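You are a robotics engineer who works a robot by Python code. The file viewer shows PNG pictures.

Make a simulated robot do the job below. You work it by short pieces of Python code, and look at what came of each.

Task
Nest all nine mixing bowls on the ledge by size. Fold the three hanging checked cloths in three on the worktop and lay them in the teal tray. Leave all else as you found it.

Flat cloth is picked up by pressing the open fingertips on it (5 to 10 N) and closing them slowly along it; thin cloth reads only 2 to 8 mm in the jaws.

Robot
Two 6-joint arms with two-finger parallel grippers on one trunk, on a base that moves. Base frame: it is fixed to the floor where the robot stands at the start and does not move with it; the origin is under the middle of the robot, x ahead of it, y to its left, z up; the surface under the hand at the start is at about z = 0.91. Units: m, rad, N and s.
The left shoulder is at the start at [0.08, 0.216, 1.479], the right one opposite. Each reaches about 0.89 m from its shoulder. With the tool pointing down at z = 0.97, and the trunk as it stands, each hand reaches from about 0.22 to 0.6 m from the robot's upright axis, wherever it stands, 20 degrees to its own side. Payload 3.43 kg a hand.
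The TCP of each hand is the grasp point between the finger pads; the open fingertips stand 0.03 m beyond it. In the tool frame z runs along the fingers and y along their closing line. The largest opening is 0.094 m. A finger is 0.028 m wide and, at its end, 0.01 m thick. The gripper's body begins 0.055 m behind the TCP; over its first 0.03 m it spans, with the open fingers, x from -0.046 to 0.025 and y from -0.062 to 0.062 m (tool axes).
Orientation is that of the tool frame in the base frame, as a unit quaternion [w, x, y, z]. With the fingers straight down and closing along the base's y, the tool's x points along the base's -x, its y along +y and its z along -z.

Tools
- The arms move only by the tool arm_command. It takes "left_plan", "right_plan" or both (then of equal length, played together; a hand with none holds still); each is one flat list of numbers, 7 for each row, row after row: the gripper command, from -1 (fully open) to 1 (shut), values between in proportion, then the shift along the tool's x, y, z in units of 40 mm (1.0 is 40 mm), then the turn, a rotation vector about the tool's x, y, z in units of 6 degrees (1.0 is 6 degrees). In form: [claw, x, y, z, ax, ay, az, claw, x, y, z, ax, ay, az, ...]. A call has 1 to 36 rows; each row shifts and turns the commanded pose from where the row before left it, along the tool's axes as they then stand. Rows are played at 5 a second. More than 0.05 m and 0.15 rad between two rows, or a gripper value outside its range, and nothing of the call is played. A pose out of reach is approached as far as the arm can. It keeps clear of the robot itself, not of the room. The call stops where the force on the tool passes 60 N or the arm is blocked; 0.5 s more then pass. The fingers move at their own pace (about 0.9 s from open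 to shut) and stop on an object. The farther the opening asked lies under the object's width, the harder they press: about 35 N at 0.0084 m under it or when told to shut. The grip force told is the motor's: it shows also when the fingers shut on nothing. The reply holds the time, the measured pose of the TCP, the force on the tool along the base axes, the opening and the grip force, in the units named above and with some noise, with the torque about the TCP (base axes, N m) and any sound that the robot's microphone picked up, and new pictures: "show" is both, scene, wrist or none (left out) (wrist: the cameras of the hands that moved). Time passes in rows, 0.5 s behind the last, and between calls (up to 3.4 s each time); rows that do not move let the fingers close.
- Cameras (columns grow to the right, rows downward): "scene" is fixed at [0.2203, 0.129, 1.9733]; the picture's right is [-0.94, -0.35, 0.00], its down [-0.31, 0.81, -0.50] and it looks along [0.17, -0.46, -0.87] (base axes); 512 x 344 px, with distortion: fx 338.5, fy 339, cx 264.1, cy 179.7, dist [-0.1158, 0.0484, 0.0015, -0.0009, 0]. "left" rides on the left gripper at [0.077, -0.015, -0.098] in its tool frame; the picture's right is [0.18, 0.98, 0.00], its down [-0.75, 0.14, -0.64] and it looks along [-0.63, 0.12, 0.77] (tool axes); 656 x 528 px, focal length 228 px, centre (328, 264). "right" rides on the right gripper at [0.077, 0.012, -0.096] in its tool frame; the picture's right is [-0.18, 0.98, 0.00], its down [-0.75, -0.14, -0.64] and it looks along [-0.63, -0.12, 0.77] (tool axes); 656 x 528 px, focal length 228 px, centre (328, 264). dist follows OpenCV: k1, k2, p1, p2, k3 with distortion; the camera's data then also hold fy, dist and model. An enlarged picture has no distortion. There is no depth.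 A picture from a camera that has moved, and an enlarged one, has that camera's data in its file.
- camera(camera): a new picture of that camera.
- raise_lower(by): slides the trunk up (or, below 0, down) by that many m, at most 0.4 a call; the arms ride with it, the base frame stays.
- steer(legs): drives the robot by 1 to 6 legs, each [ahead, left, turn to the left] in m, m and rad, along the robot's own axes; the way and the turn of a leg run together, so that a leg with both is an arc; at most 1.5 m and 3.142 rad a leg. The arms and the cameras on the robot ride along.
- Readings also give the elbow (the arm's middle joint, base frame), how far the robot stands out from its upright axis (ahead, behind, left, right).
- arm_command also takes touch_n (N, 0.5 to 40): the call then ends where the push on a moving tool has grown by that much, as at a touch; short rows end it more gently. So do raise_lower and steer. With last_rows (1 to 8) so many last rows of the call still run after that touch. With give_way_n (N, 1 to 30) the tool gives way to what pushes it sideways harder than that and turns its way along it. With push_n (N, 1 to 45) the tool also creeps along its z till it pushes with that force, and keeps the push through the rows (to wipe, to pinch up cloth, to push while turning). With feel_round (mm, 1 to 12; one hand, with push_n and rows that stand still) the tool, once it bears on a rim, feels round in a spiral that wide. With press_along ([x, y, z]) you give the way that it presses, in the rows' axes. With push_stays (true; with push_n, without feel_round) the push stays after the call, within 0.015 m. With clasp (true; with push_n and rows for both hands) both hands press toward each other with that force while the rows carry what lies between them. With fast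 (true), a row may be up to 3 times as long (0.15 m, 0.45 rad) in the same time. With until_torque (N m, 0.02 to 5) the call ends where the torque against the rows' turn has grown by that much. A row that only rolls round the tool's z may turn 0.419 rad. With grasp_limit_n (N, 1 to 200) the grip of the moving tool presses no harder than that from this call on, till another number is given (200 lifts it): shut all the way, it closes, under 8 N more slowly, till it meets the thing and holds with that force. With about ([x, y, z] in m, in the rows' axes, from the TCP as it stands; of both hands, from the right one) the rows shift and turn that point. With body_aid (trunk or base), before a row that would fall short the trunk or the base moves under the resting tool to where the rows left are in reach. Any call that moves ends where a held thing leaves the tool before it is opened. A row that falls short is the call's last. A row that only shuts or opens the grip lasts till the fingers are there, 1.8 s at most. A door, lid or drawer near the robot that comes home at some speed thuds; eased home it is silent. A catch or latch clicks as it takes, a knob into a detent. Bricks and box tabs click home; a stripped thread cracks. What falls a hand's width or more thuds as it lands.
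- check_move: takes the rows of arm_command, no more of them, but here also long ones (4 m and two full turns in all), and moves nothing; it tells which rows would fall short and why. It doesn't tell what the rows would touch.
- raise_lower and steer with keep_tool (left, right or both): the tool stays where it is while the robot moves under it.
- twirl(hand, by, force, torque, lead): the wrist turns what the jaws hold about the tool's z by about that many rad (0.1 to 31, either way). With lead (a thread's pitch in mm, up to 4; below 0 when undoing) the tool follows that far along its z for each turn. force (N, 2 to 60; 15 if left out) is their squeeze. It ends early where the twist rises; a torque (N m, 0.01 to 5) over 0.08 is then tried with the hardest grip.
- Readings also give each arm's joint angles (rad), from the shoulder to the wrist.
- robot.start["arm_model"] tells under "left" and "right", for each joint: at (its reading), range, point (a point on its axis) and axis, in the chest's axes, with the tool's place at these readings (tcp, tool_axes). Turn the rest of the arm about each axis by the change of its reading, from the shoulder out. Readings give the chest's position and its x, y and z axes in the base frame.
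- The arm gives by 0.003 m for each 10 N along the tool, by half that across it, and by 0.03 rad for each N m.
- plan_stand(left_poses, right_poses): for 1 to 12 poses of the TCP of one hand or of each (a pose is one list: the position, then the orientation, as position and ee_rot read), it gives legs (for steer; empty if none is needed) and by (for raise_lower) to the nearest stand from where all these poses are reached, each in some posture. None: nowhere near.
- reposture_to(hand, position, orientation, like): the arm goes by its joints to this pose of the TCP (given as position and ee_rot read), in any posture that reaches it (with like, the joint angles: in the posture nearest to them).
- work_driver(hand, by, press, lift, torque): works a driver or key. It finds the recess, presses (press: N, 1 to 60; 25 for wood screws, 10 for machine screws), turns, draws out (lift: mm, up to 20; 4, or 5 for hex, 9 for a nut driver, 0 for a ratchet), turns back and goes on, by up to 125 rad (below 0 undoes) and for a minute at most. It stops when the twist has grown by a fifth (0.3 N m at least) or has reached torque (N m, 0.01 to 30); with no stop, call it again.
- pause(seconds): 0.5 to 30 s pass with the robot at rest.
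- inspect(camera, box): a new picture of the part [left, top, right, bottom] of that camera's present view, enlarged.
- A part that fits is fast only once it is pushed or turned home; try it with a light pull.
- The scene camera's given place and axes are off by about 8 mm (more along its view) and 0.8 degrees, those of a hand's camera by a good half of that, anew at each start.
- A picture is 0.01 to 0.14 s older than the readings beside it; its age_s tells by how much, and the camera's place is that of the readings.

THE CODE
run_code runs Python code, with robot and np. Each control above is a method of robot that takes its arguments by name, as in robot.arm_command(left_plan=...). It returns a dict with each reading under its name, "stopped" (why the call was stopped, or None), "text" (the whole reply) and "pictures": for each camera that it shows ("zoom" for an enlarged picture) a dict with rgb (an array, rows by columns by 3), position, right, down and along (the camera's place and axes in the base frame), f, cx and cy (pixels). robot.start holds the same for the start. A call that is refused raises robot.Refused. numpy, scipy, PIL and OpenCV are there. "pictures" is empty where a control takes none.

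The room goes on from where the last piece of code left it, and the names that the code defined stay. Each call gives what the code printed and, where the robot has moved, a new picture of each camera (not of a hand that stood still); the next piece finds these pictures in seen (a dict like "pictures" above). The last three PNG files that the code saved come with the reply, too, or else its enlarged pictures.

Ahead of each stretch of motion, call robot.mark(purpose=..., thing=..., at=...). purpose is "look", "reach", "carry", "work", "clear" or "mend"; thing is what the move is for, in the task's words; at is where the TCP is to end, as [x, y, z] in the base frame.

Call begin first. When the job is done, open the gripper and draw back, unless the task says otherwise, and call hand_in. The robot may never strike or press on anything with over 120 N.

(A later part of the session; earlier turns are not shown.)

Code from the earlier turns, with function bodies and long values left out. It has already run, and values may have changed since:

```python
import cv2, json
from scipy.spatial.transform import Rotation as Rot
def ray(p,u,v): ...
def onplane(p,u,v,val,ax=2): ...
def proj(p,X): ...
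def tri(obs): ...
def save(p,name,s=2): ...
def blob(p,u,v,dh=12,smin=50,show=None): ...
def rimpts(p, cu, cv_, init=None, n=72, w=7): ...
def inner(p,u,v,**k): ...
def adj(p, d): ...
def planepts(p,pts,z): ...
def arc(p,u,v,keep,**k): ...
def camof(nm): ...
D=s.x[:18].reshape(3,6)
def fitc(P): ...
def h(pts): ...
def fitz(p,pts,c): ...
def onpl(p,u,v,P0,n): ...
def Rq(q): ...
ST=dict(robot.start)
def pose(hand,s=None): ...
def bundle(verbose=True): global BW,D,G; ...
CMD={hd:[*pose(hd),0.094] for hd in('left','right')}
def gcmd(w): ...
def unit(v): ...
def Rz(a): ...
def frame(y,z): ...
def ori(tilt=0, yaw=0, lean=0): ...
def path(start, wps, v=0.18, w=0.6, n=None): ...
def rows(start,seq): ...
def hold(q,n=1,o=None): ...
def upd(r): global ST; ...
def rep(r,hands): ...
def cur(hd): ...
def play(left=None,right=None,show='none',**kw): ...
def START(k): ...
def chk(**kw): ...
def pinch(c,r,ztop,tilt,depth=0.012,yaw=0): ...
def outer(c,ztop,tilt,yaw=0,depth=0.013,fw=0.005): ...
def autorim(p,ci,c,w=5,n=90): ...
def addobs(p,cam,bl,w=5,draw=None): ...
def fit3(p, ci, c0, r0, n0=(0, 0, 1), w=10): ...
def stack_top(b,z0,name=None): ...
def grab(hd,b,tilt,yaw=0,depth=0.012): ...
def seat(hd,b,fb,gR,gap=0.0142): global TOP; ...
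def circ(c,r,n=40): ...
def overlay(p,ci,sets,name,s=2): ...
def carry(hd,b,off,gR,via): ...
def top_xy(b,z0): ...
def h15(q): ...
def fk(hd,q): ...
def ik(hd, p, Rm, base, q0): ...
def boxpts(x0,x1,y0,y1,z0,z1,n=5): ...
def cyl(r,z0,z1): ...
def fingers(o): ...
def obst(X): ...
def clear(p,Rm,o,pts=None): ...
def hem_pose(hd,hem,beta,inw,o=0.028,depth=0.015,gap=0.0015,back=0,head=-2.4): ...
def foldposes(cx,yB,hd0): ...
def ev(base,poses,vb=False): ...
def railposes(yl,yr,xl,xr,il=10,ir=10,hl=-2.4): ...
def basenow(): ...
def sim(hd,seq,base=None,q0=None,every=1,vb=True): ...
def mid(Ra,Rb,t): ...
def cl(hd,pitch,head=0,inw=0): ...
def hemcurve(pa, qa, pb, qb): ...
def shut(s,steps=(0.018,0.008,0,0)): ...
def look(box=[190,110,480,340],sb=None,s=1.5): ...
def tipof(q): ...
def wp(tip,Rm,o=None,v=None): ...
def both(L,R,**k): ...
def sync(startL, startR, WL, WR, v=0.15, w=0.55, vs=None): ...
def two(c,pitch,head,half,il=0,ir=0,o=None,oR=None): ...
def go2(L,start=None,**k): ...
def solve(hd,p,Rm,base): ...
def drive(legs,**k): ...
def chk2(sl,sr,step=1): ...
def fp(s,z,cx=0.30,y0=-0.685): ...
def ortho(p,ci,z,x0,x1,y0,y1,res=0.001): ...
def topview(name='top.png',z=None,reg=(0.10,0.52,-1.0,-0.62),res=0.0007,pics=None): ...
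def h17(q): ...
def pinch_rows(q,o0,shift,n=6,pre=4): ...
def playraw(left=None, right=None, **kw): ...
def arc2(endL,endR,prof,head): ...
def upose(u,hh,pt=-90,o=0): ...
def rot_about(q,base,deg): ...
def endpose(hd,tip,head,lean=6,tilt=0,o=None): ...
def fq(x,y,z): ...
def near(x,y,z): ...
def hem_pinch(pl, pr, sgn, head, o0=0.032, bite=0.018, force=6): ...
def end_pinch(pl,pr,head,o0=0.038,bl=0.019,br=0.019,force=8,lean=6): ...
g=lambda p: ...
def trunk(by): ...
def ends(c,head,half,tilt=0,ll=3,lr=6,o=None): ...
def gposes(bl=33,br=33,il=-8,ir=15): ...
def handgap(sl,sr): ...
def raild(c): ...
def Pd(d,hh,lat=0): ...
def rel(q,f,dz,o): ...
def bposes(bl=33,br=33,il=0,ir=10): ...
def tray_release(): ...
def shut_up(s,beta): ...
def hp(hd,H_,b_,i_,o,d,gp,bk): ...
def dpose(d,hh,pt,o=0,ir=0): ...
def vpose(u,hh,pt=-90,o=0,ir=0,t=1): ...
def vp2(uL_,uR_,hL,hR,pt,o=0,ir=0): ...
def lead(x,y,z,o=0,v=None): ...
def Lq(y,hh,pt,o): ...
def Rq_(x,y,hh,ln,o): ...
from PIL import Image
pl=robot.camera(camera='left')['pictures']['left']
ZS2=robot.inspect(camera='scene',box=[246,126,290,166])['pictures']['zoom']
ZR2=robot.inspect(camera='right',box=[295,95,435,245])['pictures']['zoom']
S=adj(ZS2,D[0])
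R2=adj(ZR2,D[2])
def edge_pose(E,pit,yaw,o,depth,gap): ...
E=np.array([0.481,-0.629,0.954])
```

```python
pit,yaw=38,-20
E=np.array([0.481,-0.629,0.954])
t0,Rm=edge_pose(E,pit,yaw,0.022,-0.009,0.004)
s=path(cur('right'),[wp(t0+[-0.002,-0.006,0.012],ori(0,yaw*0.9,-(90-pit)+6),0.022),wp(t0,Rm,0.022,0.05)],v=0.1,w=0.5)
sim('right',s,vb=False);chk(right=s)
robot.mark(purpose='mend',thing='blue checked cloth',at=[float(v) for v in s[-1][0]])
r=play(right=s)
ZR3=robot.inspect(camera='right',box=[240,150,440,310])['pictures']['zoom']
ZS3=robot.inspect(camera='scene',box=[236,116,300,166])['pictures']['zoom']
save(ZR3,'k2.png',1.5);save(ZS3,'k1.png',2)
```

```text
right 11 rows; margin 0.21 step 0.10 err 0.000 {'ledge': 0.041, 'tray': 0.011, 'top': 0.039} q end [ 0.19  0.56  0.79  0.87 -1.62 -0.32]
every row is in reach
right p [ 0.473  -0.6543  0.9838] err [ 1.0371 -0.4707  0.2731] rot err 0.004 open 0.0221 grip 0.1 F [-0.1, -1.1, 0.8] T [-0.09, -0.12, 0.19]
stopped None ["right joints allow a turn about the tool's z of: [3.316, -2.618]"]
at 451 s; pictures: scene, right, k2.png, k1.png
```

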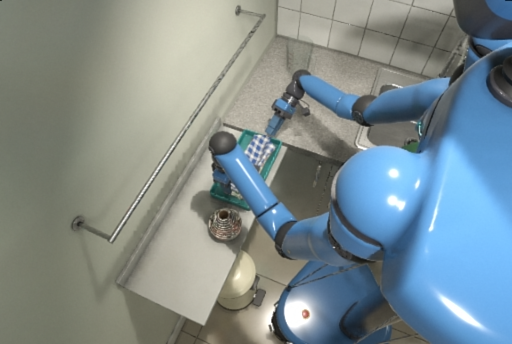

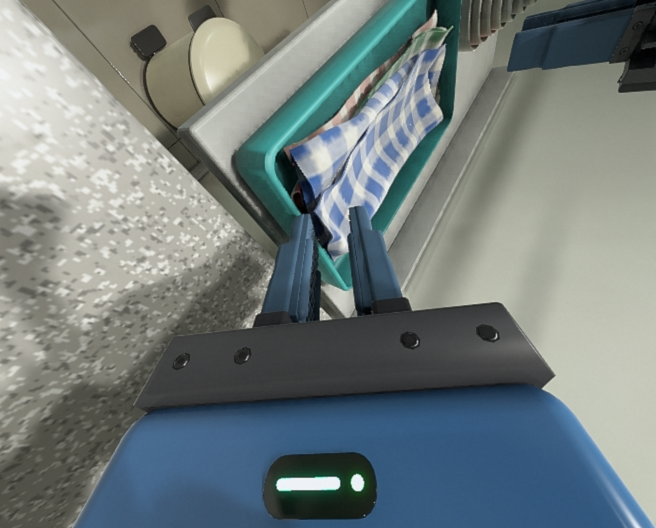

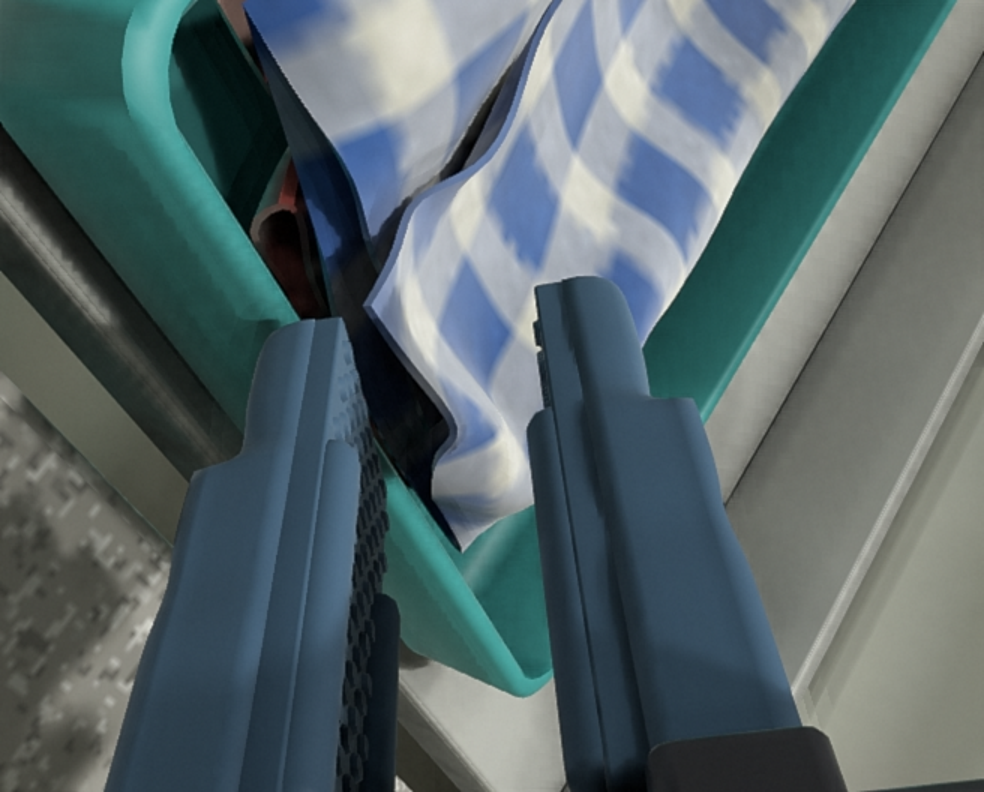

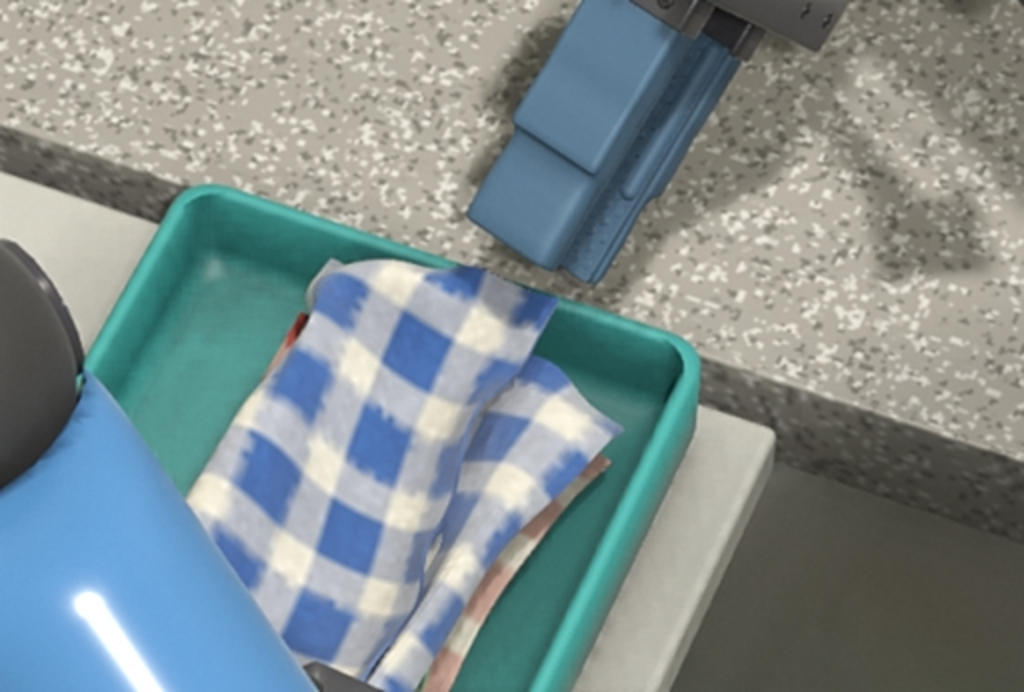

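```python
R3=adj(ZR3,D[2]);S3=adj(ZS3,D[0]);q=cur('right')
def tool(X): return np.round((np.array(X)-tipof(q))@q[1]*1000,1)
C,e=tri([(R3,*h15((366,305))),(R2,*h15((221,381))),(S3,*h((558,298)))]);print(C,e,tool(C))
C2,e=tri([(R3,*h15((366,305))),(R2,*h15((221,381)))]);print(C2,e,tool(C2))
print('top far edge');hemcurve(R3,h15([(400,355),(430,395),(448,430),(440,455),(433,490)]),R2,h15([(221,381),(245,460),(268,550),(285,630),(325,690),(360,715)]))
print('inner far edge');hemcurve(R3,h15([(290,85),(330,145),(355,195),(368,245)]),R2,h15([(318,92),(321,160),(317,250),(313,360),(312,420)]))
print('hem');hemcurve(R3,h15([(385,265),(402,225),(415,198),(470,172),(505,125),(530,60)]),R2,h15([(221,381),(300,365),(365,352),(420,362),(480,367),(540,350),(600,320),(660,292),(730,268),(800,255),(860,222),(920,192),(984,178)]))
for X in [(0.482,-0.6288,0.9554),(0.494,-0.629,0.957),(0.4698,-0.6149,0.9441)]: print(tool(X))
# where the lower pad's tip corners are seen
for x in (0.012,-0.012):
    P=tipof(q)+q[1]@[x,-0.011,0];print(x,(proj(R3,P)[0]+0.5)*1.5-0.5,(proj(S3,P)[0]+0.25)*2)
```

```text
[ 0.4708 -0.629   0.9533] [0.00024080612785836722, 0.0005982526395663083, 0.000386280544205242] [10.8 -9.9  6.9]
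[ 0.4712 -0.6289  0.953 ] [0.00037494445617084176, 0.00037494445617067035] [ 10.4 -10.    7.3]
top far edge
   [ 0.4803 -0.629   0.9539] 0.0000
   [ 0.4886 -0.6291  0.9552] 0.0000
   [ 0.4966 -0.6294  0.9549] 0.0000
   [ 0.5035 -0.6303  0.9507] 0.0000
   [ 0.5139 -0.6317  0.9452] 0.0000
inner far edge
   [ 0.4538 -0.6099  0.9359] 0.0000
   [ 0.461  -0.6122  0.9404] 0.0000
   [ 0.4676 -0.6142  0.9425] 0.0000
   [ 0.4749 -0.6164  0.9423] 0.0000
hem
   [ 0.4733 -0.6203  0.949 ] 0.0000
   [ 0.4751 -0.6117  0.9452] 0.0000
   [ 0.4804 -0.6022  0.9386] 0.0000
   [ 0.4811 -0.5953  0.9442] 0.0000
   [ 0.4822 -0.5843  0.9435] 0.0000
   [ 0.4805 -0.5721  0.9416] 0.0000
[ 0.3 -5.7  8.8]
[-11.   -2.   10.9]
[16.5 -9.1 22.7]
0.012 [353.2049 326.1128] [574.159  278.7343]
-0.012 [391.6831 480.4194] [507.873  234.5628]
at 451 s; pictures: none, as the robot has not moved
```

```python
Rg=q[1]@Rot.from_rotvec([0,0,np.radians(-15)]).as_matrix()
Ec=np.array([0.481,-0.629,0.9542]);o=0.020
def at(depth,gap=0.0035,o=o): return Ec+Rg[:,2]*depth+Rg[:,1]*(o/2-gap)
t1=at(0.011)
for nm,X in[('corner',C),('mid',Ec),('e2',(0.4935,-0.6293,0.955)),('hem',(0.4733,-0.6203,0.949)),('inner',(0.4698,-0.6149,0.943)),('inner2',(0.485,-0.6195,0.941)),('rim',(0.468,-0.635,0.938)),('rim',(0.494,-0.636,0.938))]:
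    print(nm,np.round((np.array(X)-t1)@Rg*1000,1))
s=path(cur('right'),[wp(at(-0.004),Rg,o,0.03),wp(t1,Rg,o,0.03)],w=0.5)
# shut with the lower finger nearly still
for oo in (0.013,0.006,0.0,0.0):
    s.append([s[-1][0]-Rg[:,1]*(s[-1][2]-oo)*0.25,Rg,oo])
sim('right',s,vb=False);chk(right=s)
robot.mark(purpose='mend',thing='blue checked cloth',at=[float(v) for v in s[-1][0]])
r=play(right=s)
ZR4=robot.inspect(camera='right',box=[240,130,440,290])['pictures']['zoom']
ZS4=robot.inspect(camera='scene',box=[236,116,300,166])['pictures']['zoom']
save(ZR4,'k2.png',1.5);save(ZS4,'k1.png',2)
```

```text
corner [ 10.   -6.8 -13.3]
mid [  0.   -6.5 -11. ]
e2 [-12.2  -6.5  -8.3]
hem [10.1 -4.5 -3.4]
inner [15.6 -5.5  3.3]
inner2 [  0.6 -10.5   5.2]
rim [ 14.7 -22.2  -9. ]
rim [-10.5 -23.8  -2.7]
right 11 rows; margin 0.39 step 0.09 err 0.000 {'ledge': 0.026, 'tray': 0.0, 'top': 0.028} q end [ 0.16  0.58  0.71  0.88 -1.56 -0.62]
every row is in reach
right p [ 0.4752 -0.6418  0.9671] err [-0.601   0.2699  0.0393] rot err 0.004 open 0.0 grip 24.3 F [1.7, -3.1, 1.3] T [0.37, 0.12, 0.39]
stopped None ["right joints allow a turn about the tool's z of: [3.491, -2.269]"]
at 453 s; pictures: scene, right, k2.png, k1.png
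```

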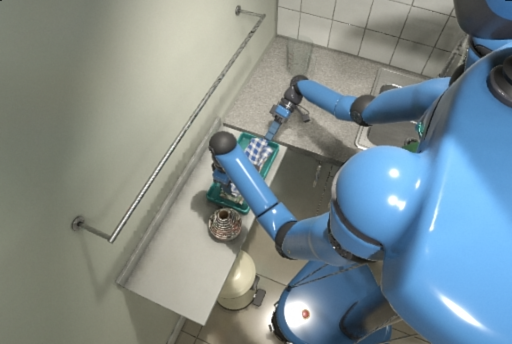

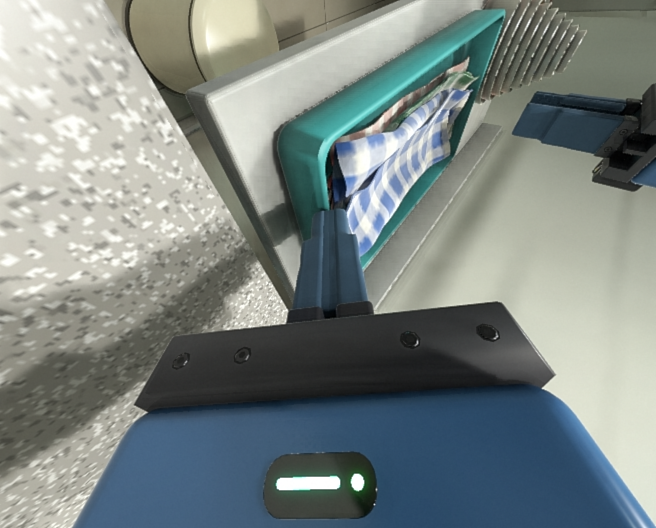

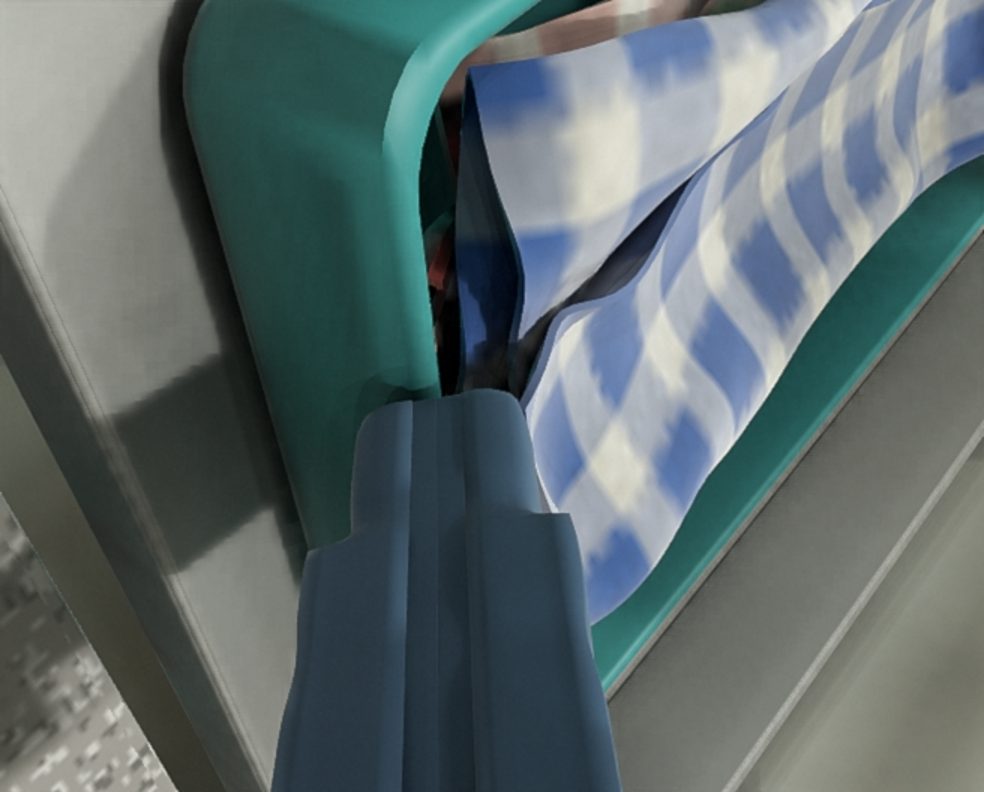

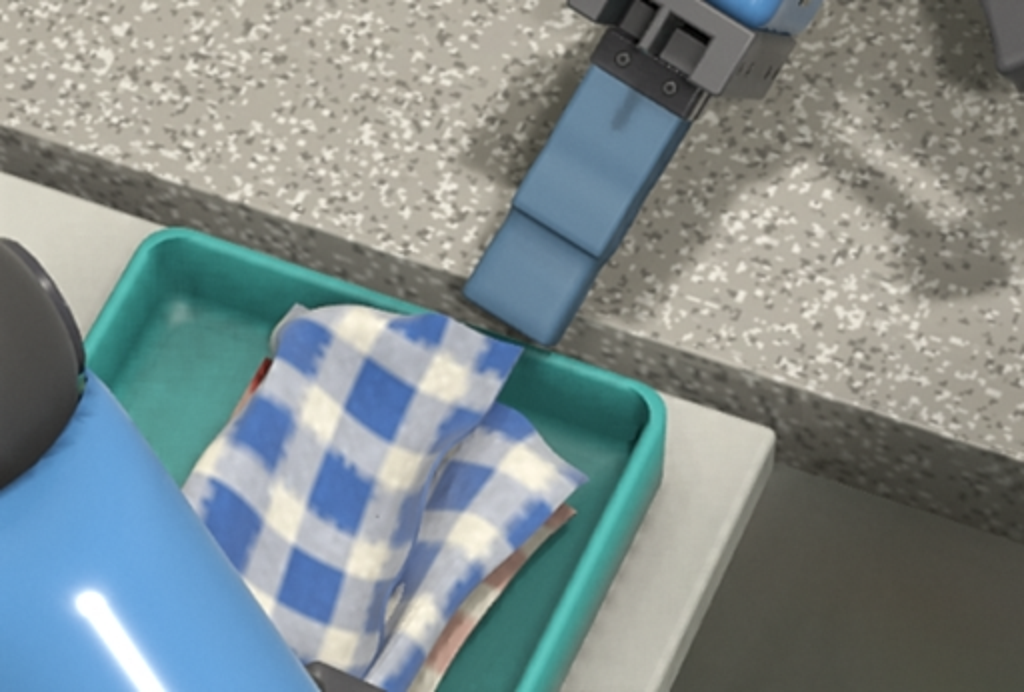

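```python
S4=adj(ZS4,D[0]);R4=adj(ZR4,D[2])
for nm,a,b in[('far-front rim corner',(690,350),(657,400)),('far-back rim corner',(195,190),(160,235))]:
    print(nm,onplane(S3,*h(a),0.938),onplane(S4,*h(b),0.938))
print('cloth corner',onplane(S3,*h((558,298)),0.953),onplane(S4,*h((523,347)),0.953))
pl2=robot.camera(camera='left')['pictures']['left'];pr2=robot.camera(camera='right')['pictures']['right']
Image.fromarray(np.hstack([pl['rgb'][60:330,150:600],pl2['rgb'][60:330,150:600]]).astype(np.uint8)).resize((1800,540),Image.BICUBIC).save('k1.png')
topview('top.png',z=0.938,reg=(0.40,0.62,-0.68,-0.17),res=0.0007,pics=[pl2,pr2]);
ZL4=robot.inspect(camera='left',box=[0,20,200,220])['pictures']['zoom'];save(ZL4,'k2.png',1.5)
print(cur('left'),cur('right'),tipof(cur('right')))
```

```text
far-front rim corner [ 0.4332 -0.6358  0.938 ] [ 0.4363 -0.6162  0.938 ]
far-back rim corner [ 0.5844 -0.641   0.938 ] [ 0.5877 -0.6225  0.938 ]
cloth corner [ 0.4704 -0.6292  0.953 ] [ 0.4739 -0.6099  0.953 ]
[array([ 0.5184, -0.35  ,  1.0345]), array([[-0.9961,  0.0879, -0.0098],
       [ 0.0879,  0.9961,  0.0044],
       [ 0.0102,  0.0036, -0.9999]]), 0.028] [array([ 0.4752, -0.6418,  0.9671]), array([[-0.9625, -0.0371,  0.2688],
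       [ 0.1809,  0.6507,  0.7375],
       [-0.2023,  0.7584, -0.6196]]), 0.0] [ 0.4833 -0.6197  0.9485]
at 453 s; pictures: k1.png, top.png, k2.png
```

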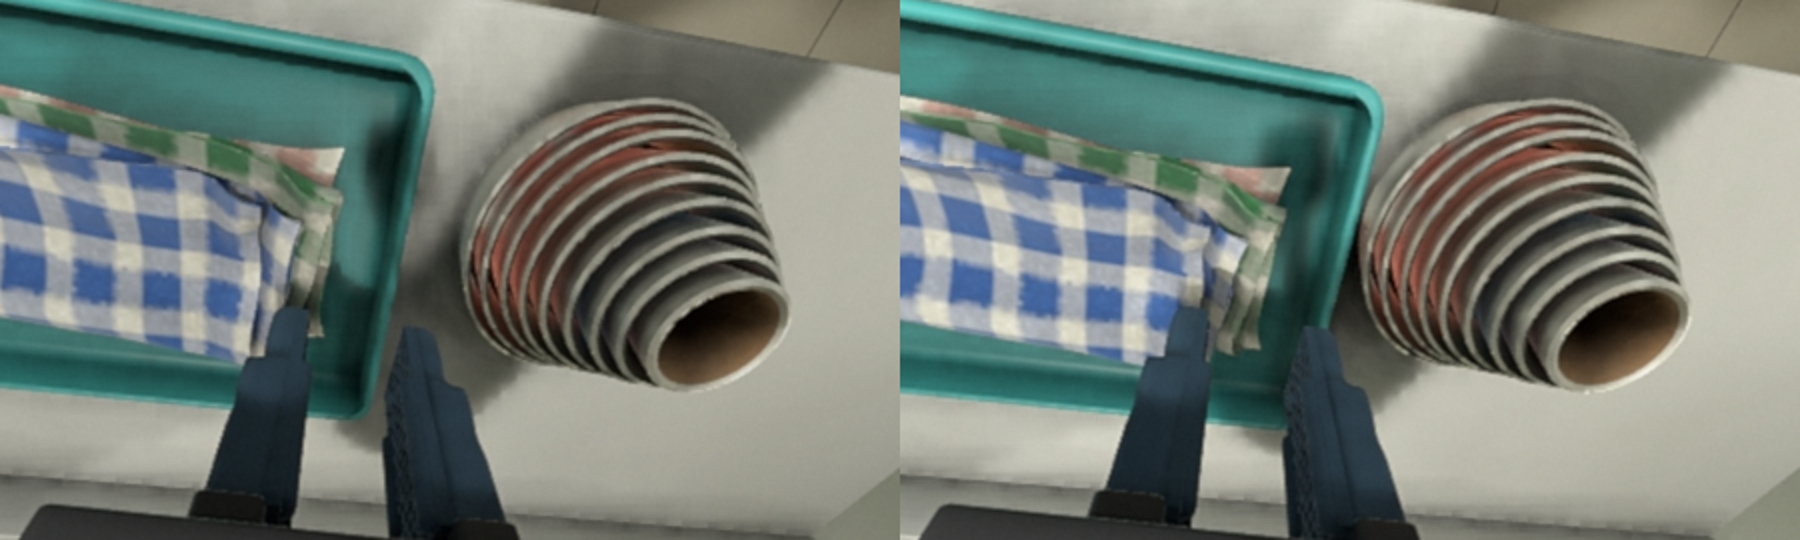

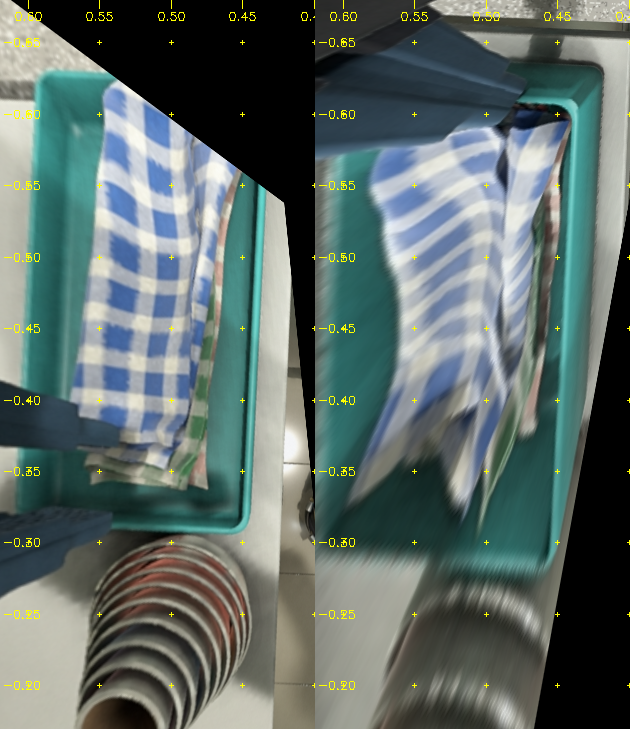

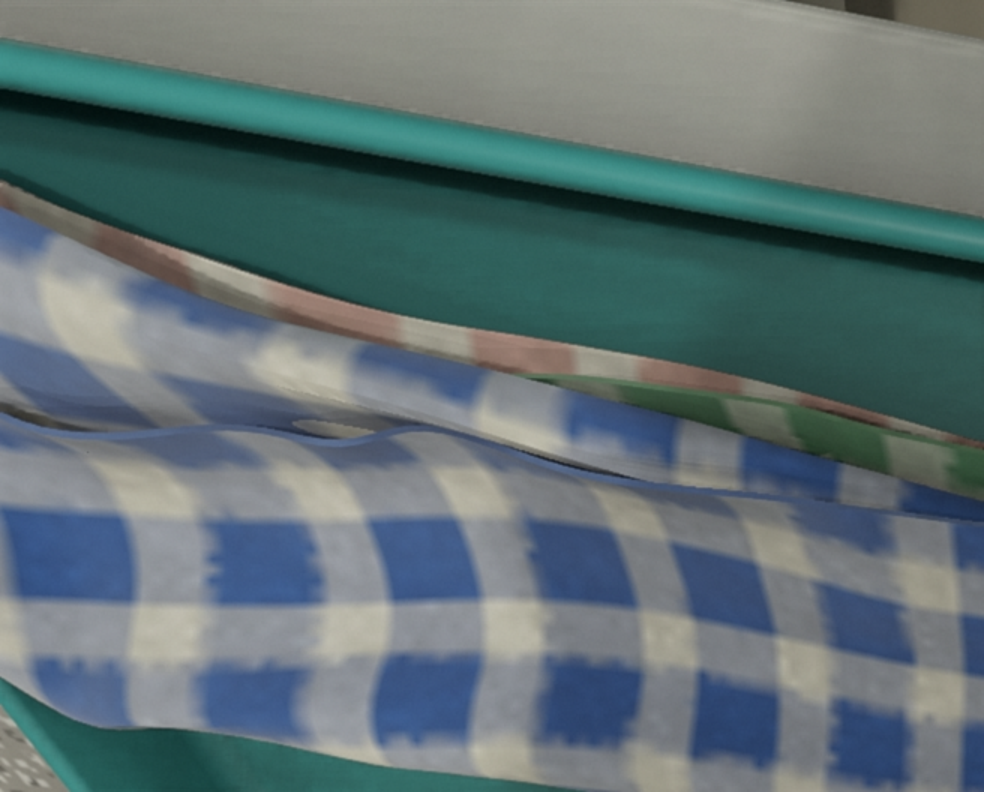

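```python
pr3=None
ims=[]
for z in (0.938,0.946,0.952):
    a=ortho(ZR2,2,z,0.41,0.52,-0.67,-0.58,0.0003);b=ortho(ZR3,2,z,0.41,0.52,-0.67,-0.58,0.0003);c=ortho(ZS3,0,z,0.41,0.52,-0.67,-0.58,0.0003)
    row=[]
    for im in(a,b,c):
        im=np.ascontiguousarray(im)
        for x in np.arange(0.42,0.52,0.02):
            for y in np.arange(-0.66,-0.58,0.02): cv2.drawMarker(im,(int((0.52-x)/0.0003),int((y+0.67)/0.0003)),(255,255,0),0,7)
        row.append(im)
    ims.append(np.hstack(row))
Image.fromarray(np.vstack(ims)).save('top.png')
print(R2['position'],R3['position'],R4['position'])
```

```text
[ 0.4183 -0.6046  1.1298] [ 0.3772 -0.691   1.0501] [ 0.3753 -0.6904  1.0177]
at 453 s; pictures: top.png
```

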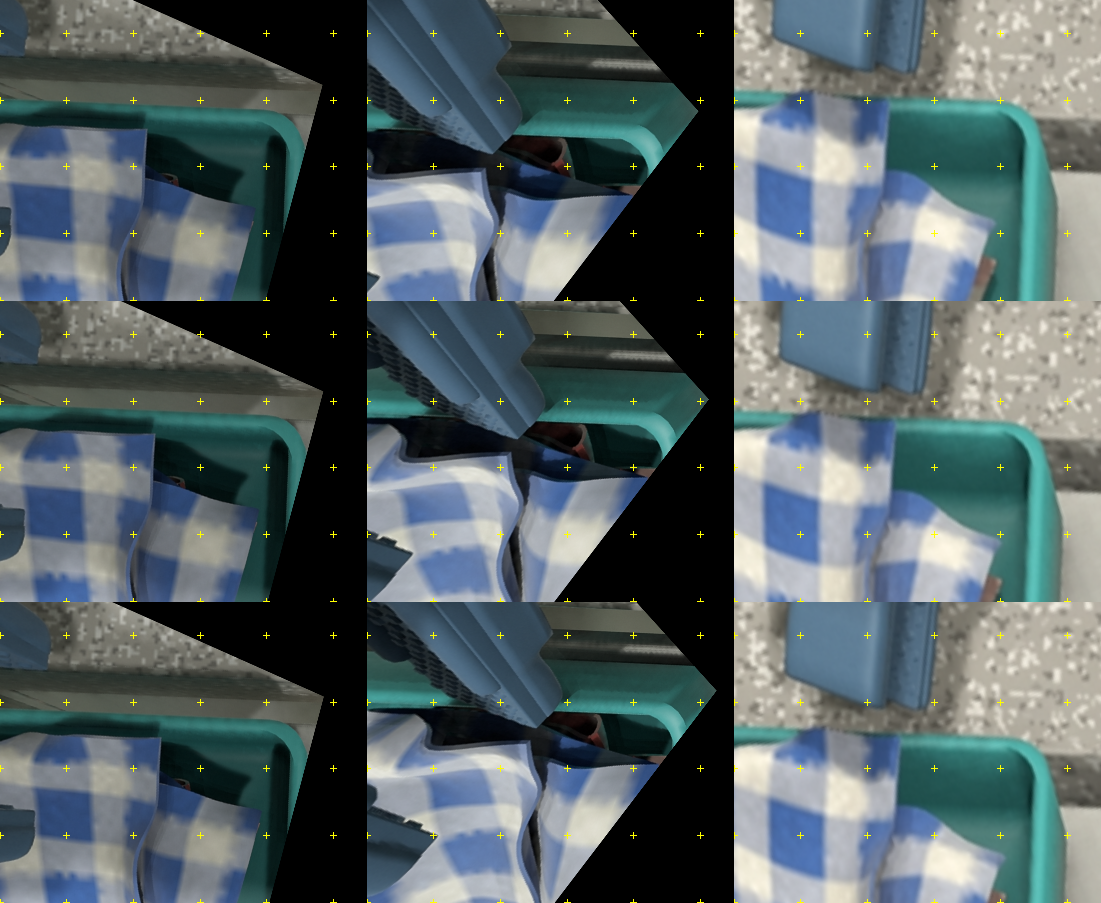

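```python
ZL5=robot.inspect(camera='left',box=[270,70,430,300])['pictures']['zoom']
def grid(p,ci,z,reg,res,st=0.01):
    im=np.ascontiguousarray(ortho(p,ci,z,*reg,res))
    for x in np.arange(np.ceil(reg[0]/st)*st,reg[1],st):
        u=int(round((reg[1]-x)/res))
        if round(x/st)%2==0: cv2.putText(im,'%.2f'%x,(u-14,12),0,0.35,(255,255,0))
        for y in np.arange(np.ceil(reg[2]/st)*st,reg[3],st): cv2.drawMarker(im,(u,int(round((y-reg[2])/res))),(255,255,0),0,3)
    for y in np.arange(np.ceil(reg[2]/st)*st,reg[3],st): cv2.putText(im,'%.2f'%y,(2,int((y-reg[2])/res)+4),0,0.35,(255,255,0))
    return im
reg=(0.42,0.62,-0.36,-0.28)
Image.fromarray(np.vstack([grid(pl,1,0.946,reg,0.0002),grid(pl2,1,0.946,reg,0.0002)])).save('top.png')
reg=(0.42,0.52,-0.64,-0.57)
Image.fromarray(np.vstack([np.hstack([grid(ZR4,2,z,reg,0.0002),grid(ZS4,0,z,reg,0.0002)]) for z in(0.944,0.948)])).save('k1.png')
```

```text
at 453 s; pictures: top.png, k1.png
```

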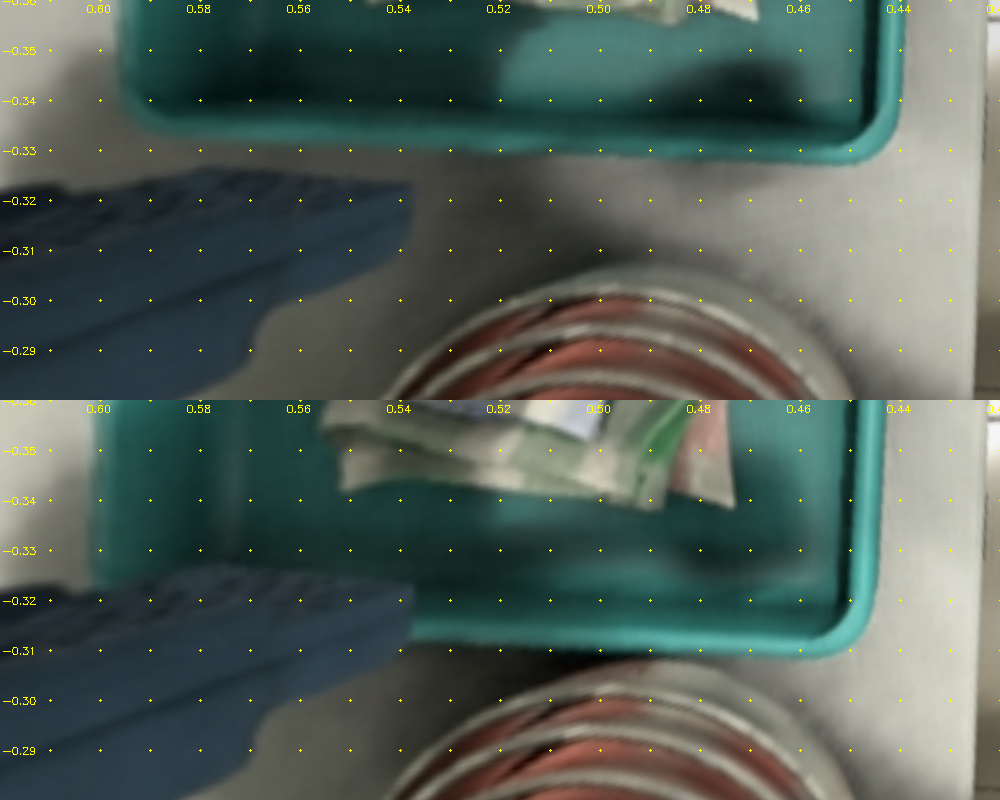

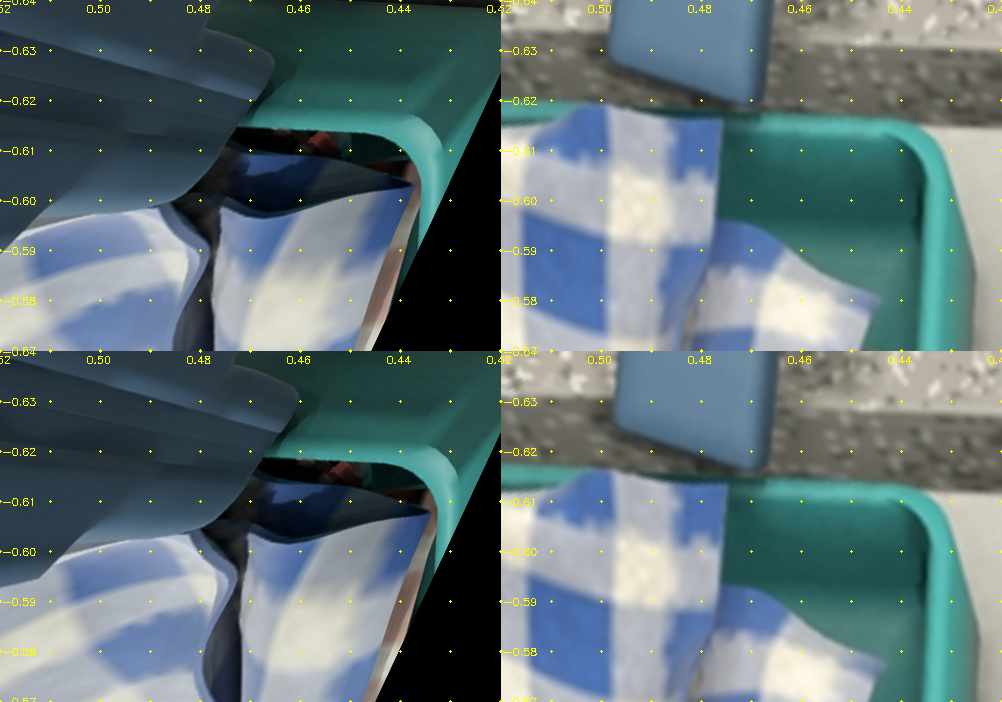

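```python
RL=ori(4,-2.4,7);TL=np.array([0.570,-0.3155,0.936])
RR=ori(0,-2,-5);TR=np.array([0.482,-0.622,0.972])
qr=cur('right')
L=[(wp([0.540,-0.338,1.000],ori(1,-4,2),0.026),wp(tipof(qr)+[-0.002,-0.008,0.010],qr[1],0.004)),
   (wp([0.569,-0.3135,0.968],RL,0.020),wp(TR+[0,-0.006,0.002],Rot.from_matrix(RR).as_matrix()@Rot.from_rotvec(0.35*Rot.from_matrix(RR.T@qr[1]).as_rotvec()).as_matrix(),0.018)),
   (wp(TL,RL,0.020),wp(TR,RR,0.024))]
sl,sr=go2(L,v=0.06,w=0.55)
sim('left',sl,every=2);sim('right',sr,vb=False);print(chk2(sl,sr))
```

```text
0 tip [ 0.524 -0.347  1.004] q [-0.15  0.26  1.66  0.01 -1.93  0.47] e 0.000 m 0.08 arm-rail 0.041
2 tip [ 0.542 -0.336  0.999] q [-0.09  0.27  1.64  0.03 -1.87  0.44] e 0.000 m 0.13 arm-rail 0.032
4 tip [ 0.557 -0.324  0.989] q [-0.04  0.26  1.62  0.06 -1.81  0.4 ] e 0.000 m 0.20 rail 0.028
6 tip [ 0.568 -0.314  0.974] q [ 0.    0.25  1.59  0.08 -1.74  0.38] e 0.000 m 0.27 stack 0.028
8 tip [ 0.57  -0.314  0.955] q [ 0.01  0.24  1.54  0.09 -1.67  0.37] e 0.000 m 0.34 tray 0.017
10 tip [ 0.57  -0.316  0.936] q [ 0.01  0.24  1.48  0.09 -1.61  0.37] e 0.000 m 0.40 tray 0.000
left 11 rows; margin 0.08 step 0.04 err 0.000 {'stack': 0.014, 'rail': 0.028, 'ledge': 0.025, 'tray': 0.0, 'arm-rail': 0.031} q end [ 0.01  0.24  1.48  0.09 -1.61  0.37]
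right 11 rows; margin 0.28 step 0.13 err 0.000 {'ledge': 0.032, 'tray': 0.002, 'top': 0.033} q end [-0.15  0.47  1.24  0.09 -1.73 -0.2 ]
every row is in reach
True
at 453 s; pictures: scene
```

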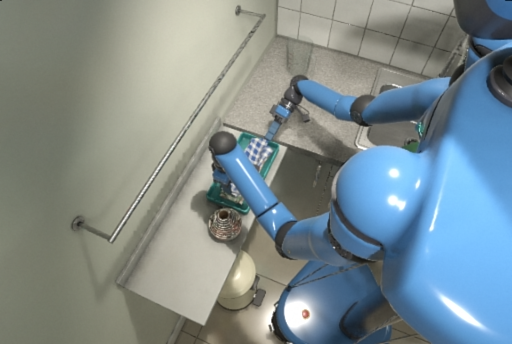

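```python
robot.mark(purpose='mend',thing='teal tray',at=[float(v) for v in sl[-1][0]])
r=play(left=sl,right=sr)
Z=look([220,120,440,310],[205,150,265,225])
```

```text
left p [ 0.5693 -0.3118  0.966 ] err [ 1.2381 -0.0316  0.2961] rot err 0.004 open 0.02 grip 0.1 F [-0.2, 2.2, 0.5] T [-0.43, 0.02, 0.04]
right p [ 0.4824 -0.6248  1.0024] err [ 0.4913 -0.1869  0.5142] rot err 0.003 open 0.027 grip 0.0 F [-0.1, -3.4, 0.9] T [0.33, -0.17, 0.05]
stopped None ["left joints allow a turn about the tool's z of: [3.316, -2.618]", "right joints allow a turn about the tool's z of: [3.142, -2.793]"]
at 456 s; pictures: scene, right, left, k1.png, k2.png, k3.png
```

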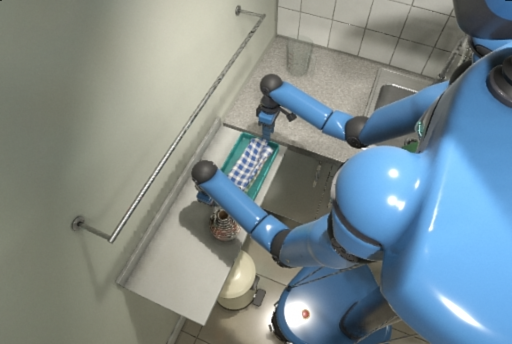

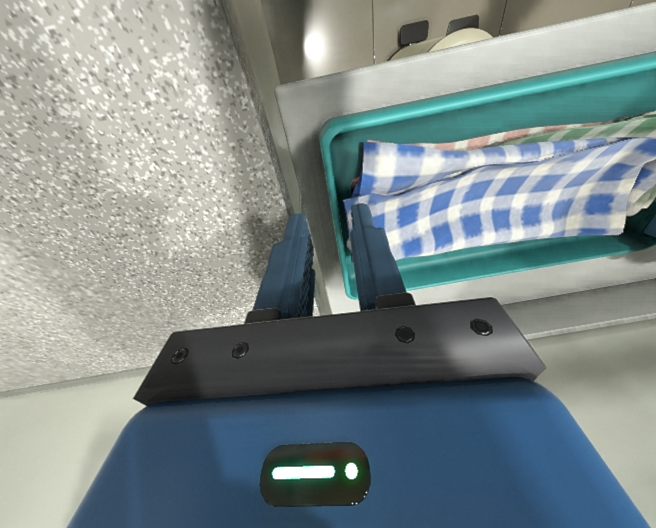

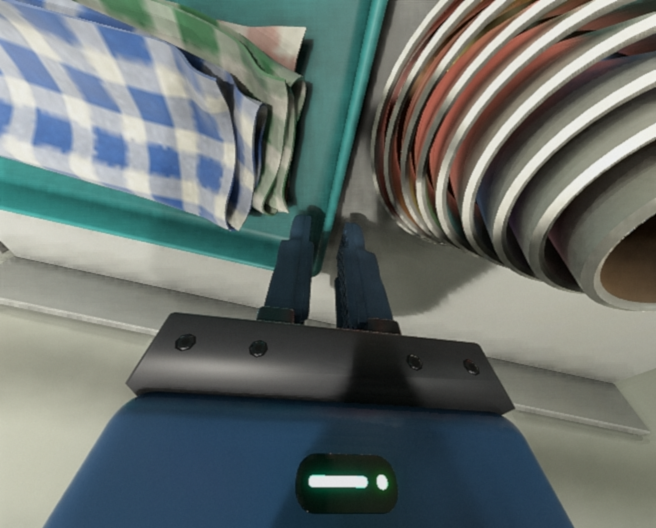

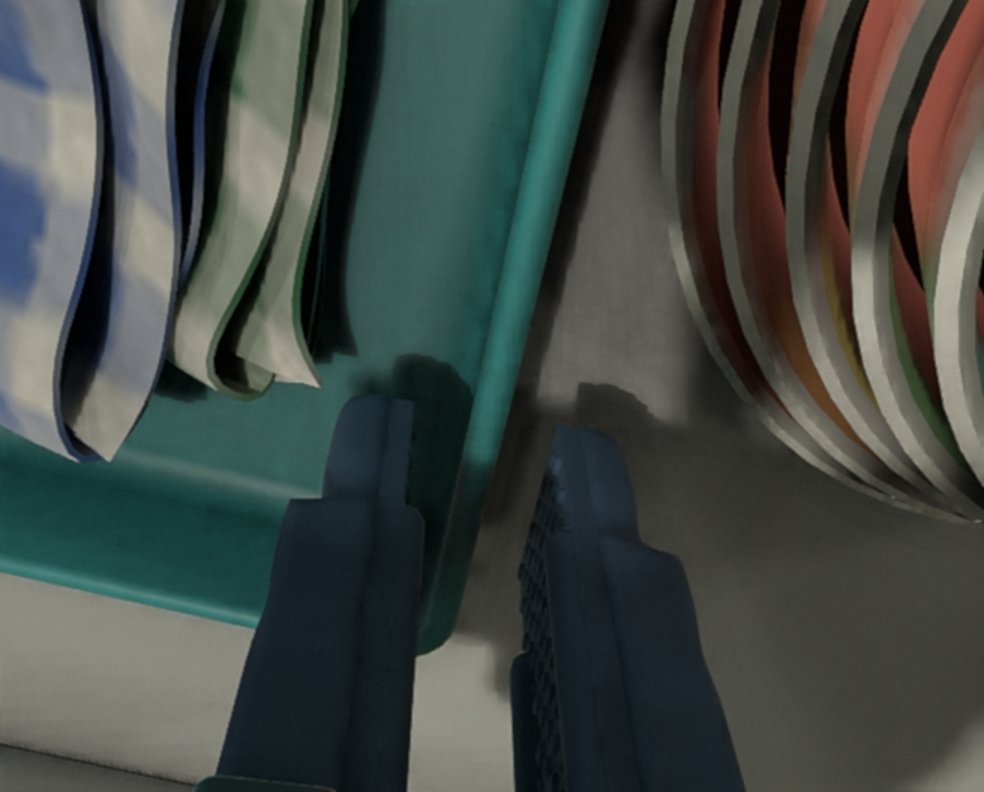

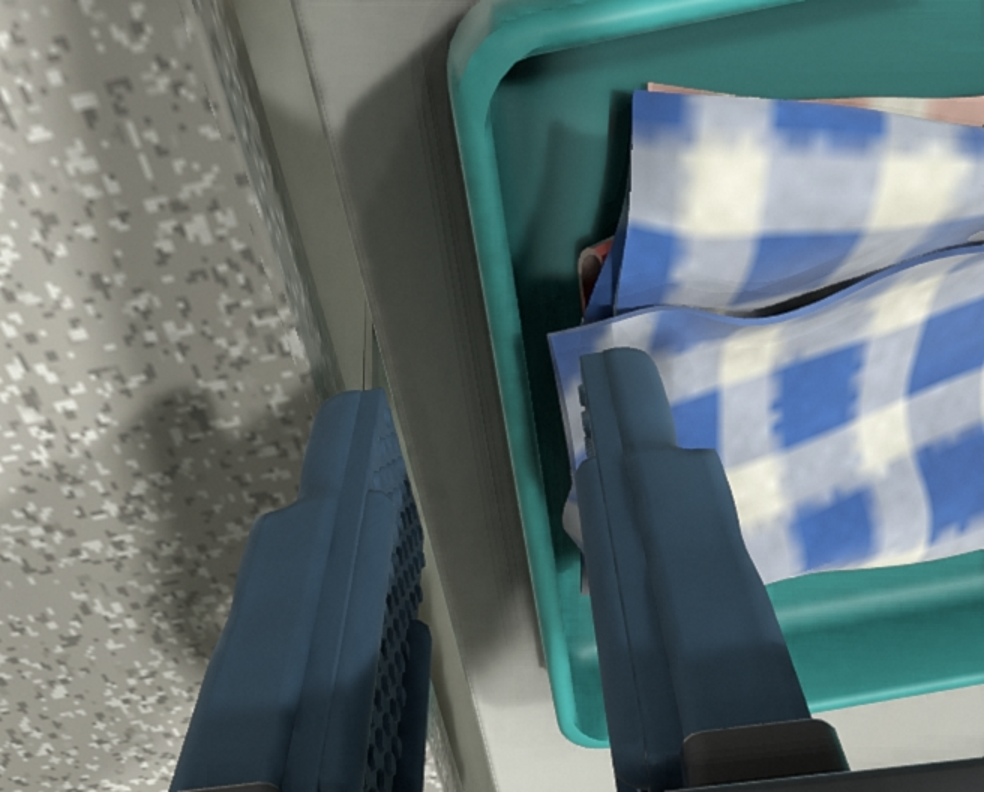

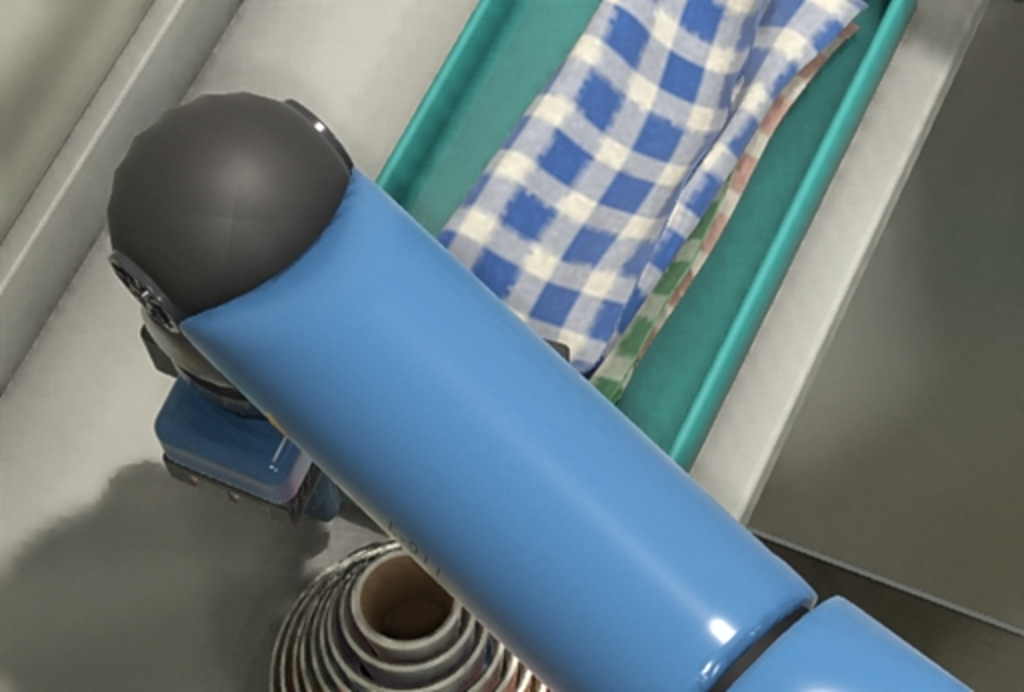

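```python
a=CMD['left'];a=[np.array(a[0]),a[1],a[2]]
s=hold(a,1,0.010)+hold(a,5,0.0)
b=[a[0]+np.array([-0.004,-0.019,0]),a[1],0.0]
s+=path(s[-1],[(b[0],b[1],0.0)],v=0.025)
robot.mark(purpose='mend',thing='teal tray',at=[float(v) for v in b[0]])
r=play(left=s,grasp_limit_n=12)
ZR6=robot.inspect(camera='right',box=[250,90,450,250])['pictures']['zoom']
ZS6=robot.inspect(camera='scene',box=[236,116,300,166])['pictures']['zoom']
save(ZR6,'k2.png',1.5);save(ZS6,'k1.png',2)
```

```text
left p [ 0.5638 -0.3304  0.9658] err [-0.2619  0.3684  0.0961] rot err 0.005 open 0.0058 grip 11.7 F [1.3, 6.5, -1.2] T [-0.57, 0.1, 0.06]
stopped None ["left joints allow a turn about the tool's z of: [3.316, -2.443]"]
at 460 s; pictures: scene, left, k2.png, k1.png
```

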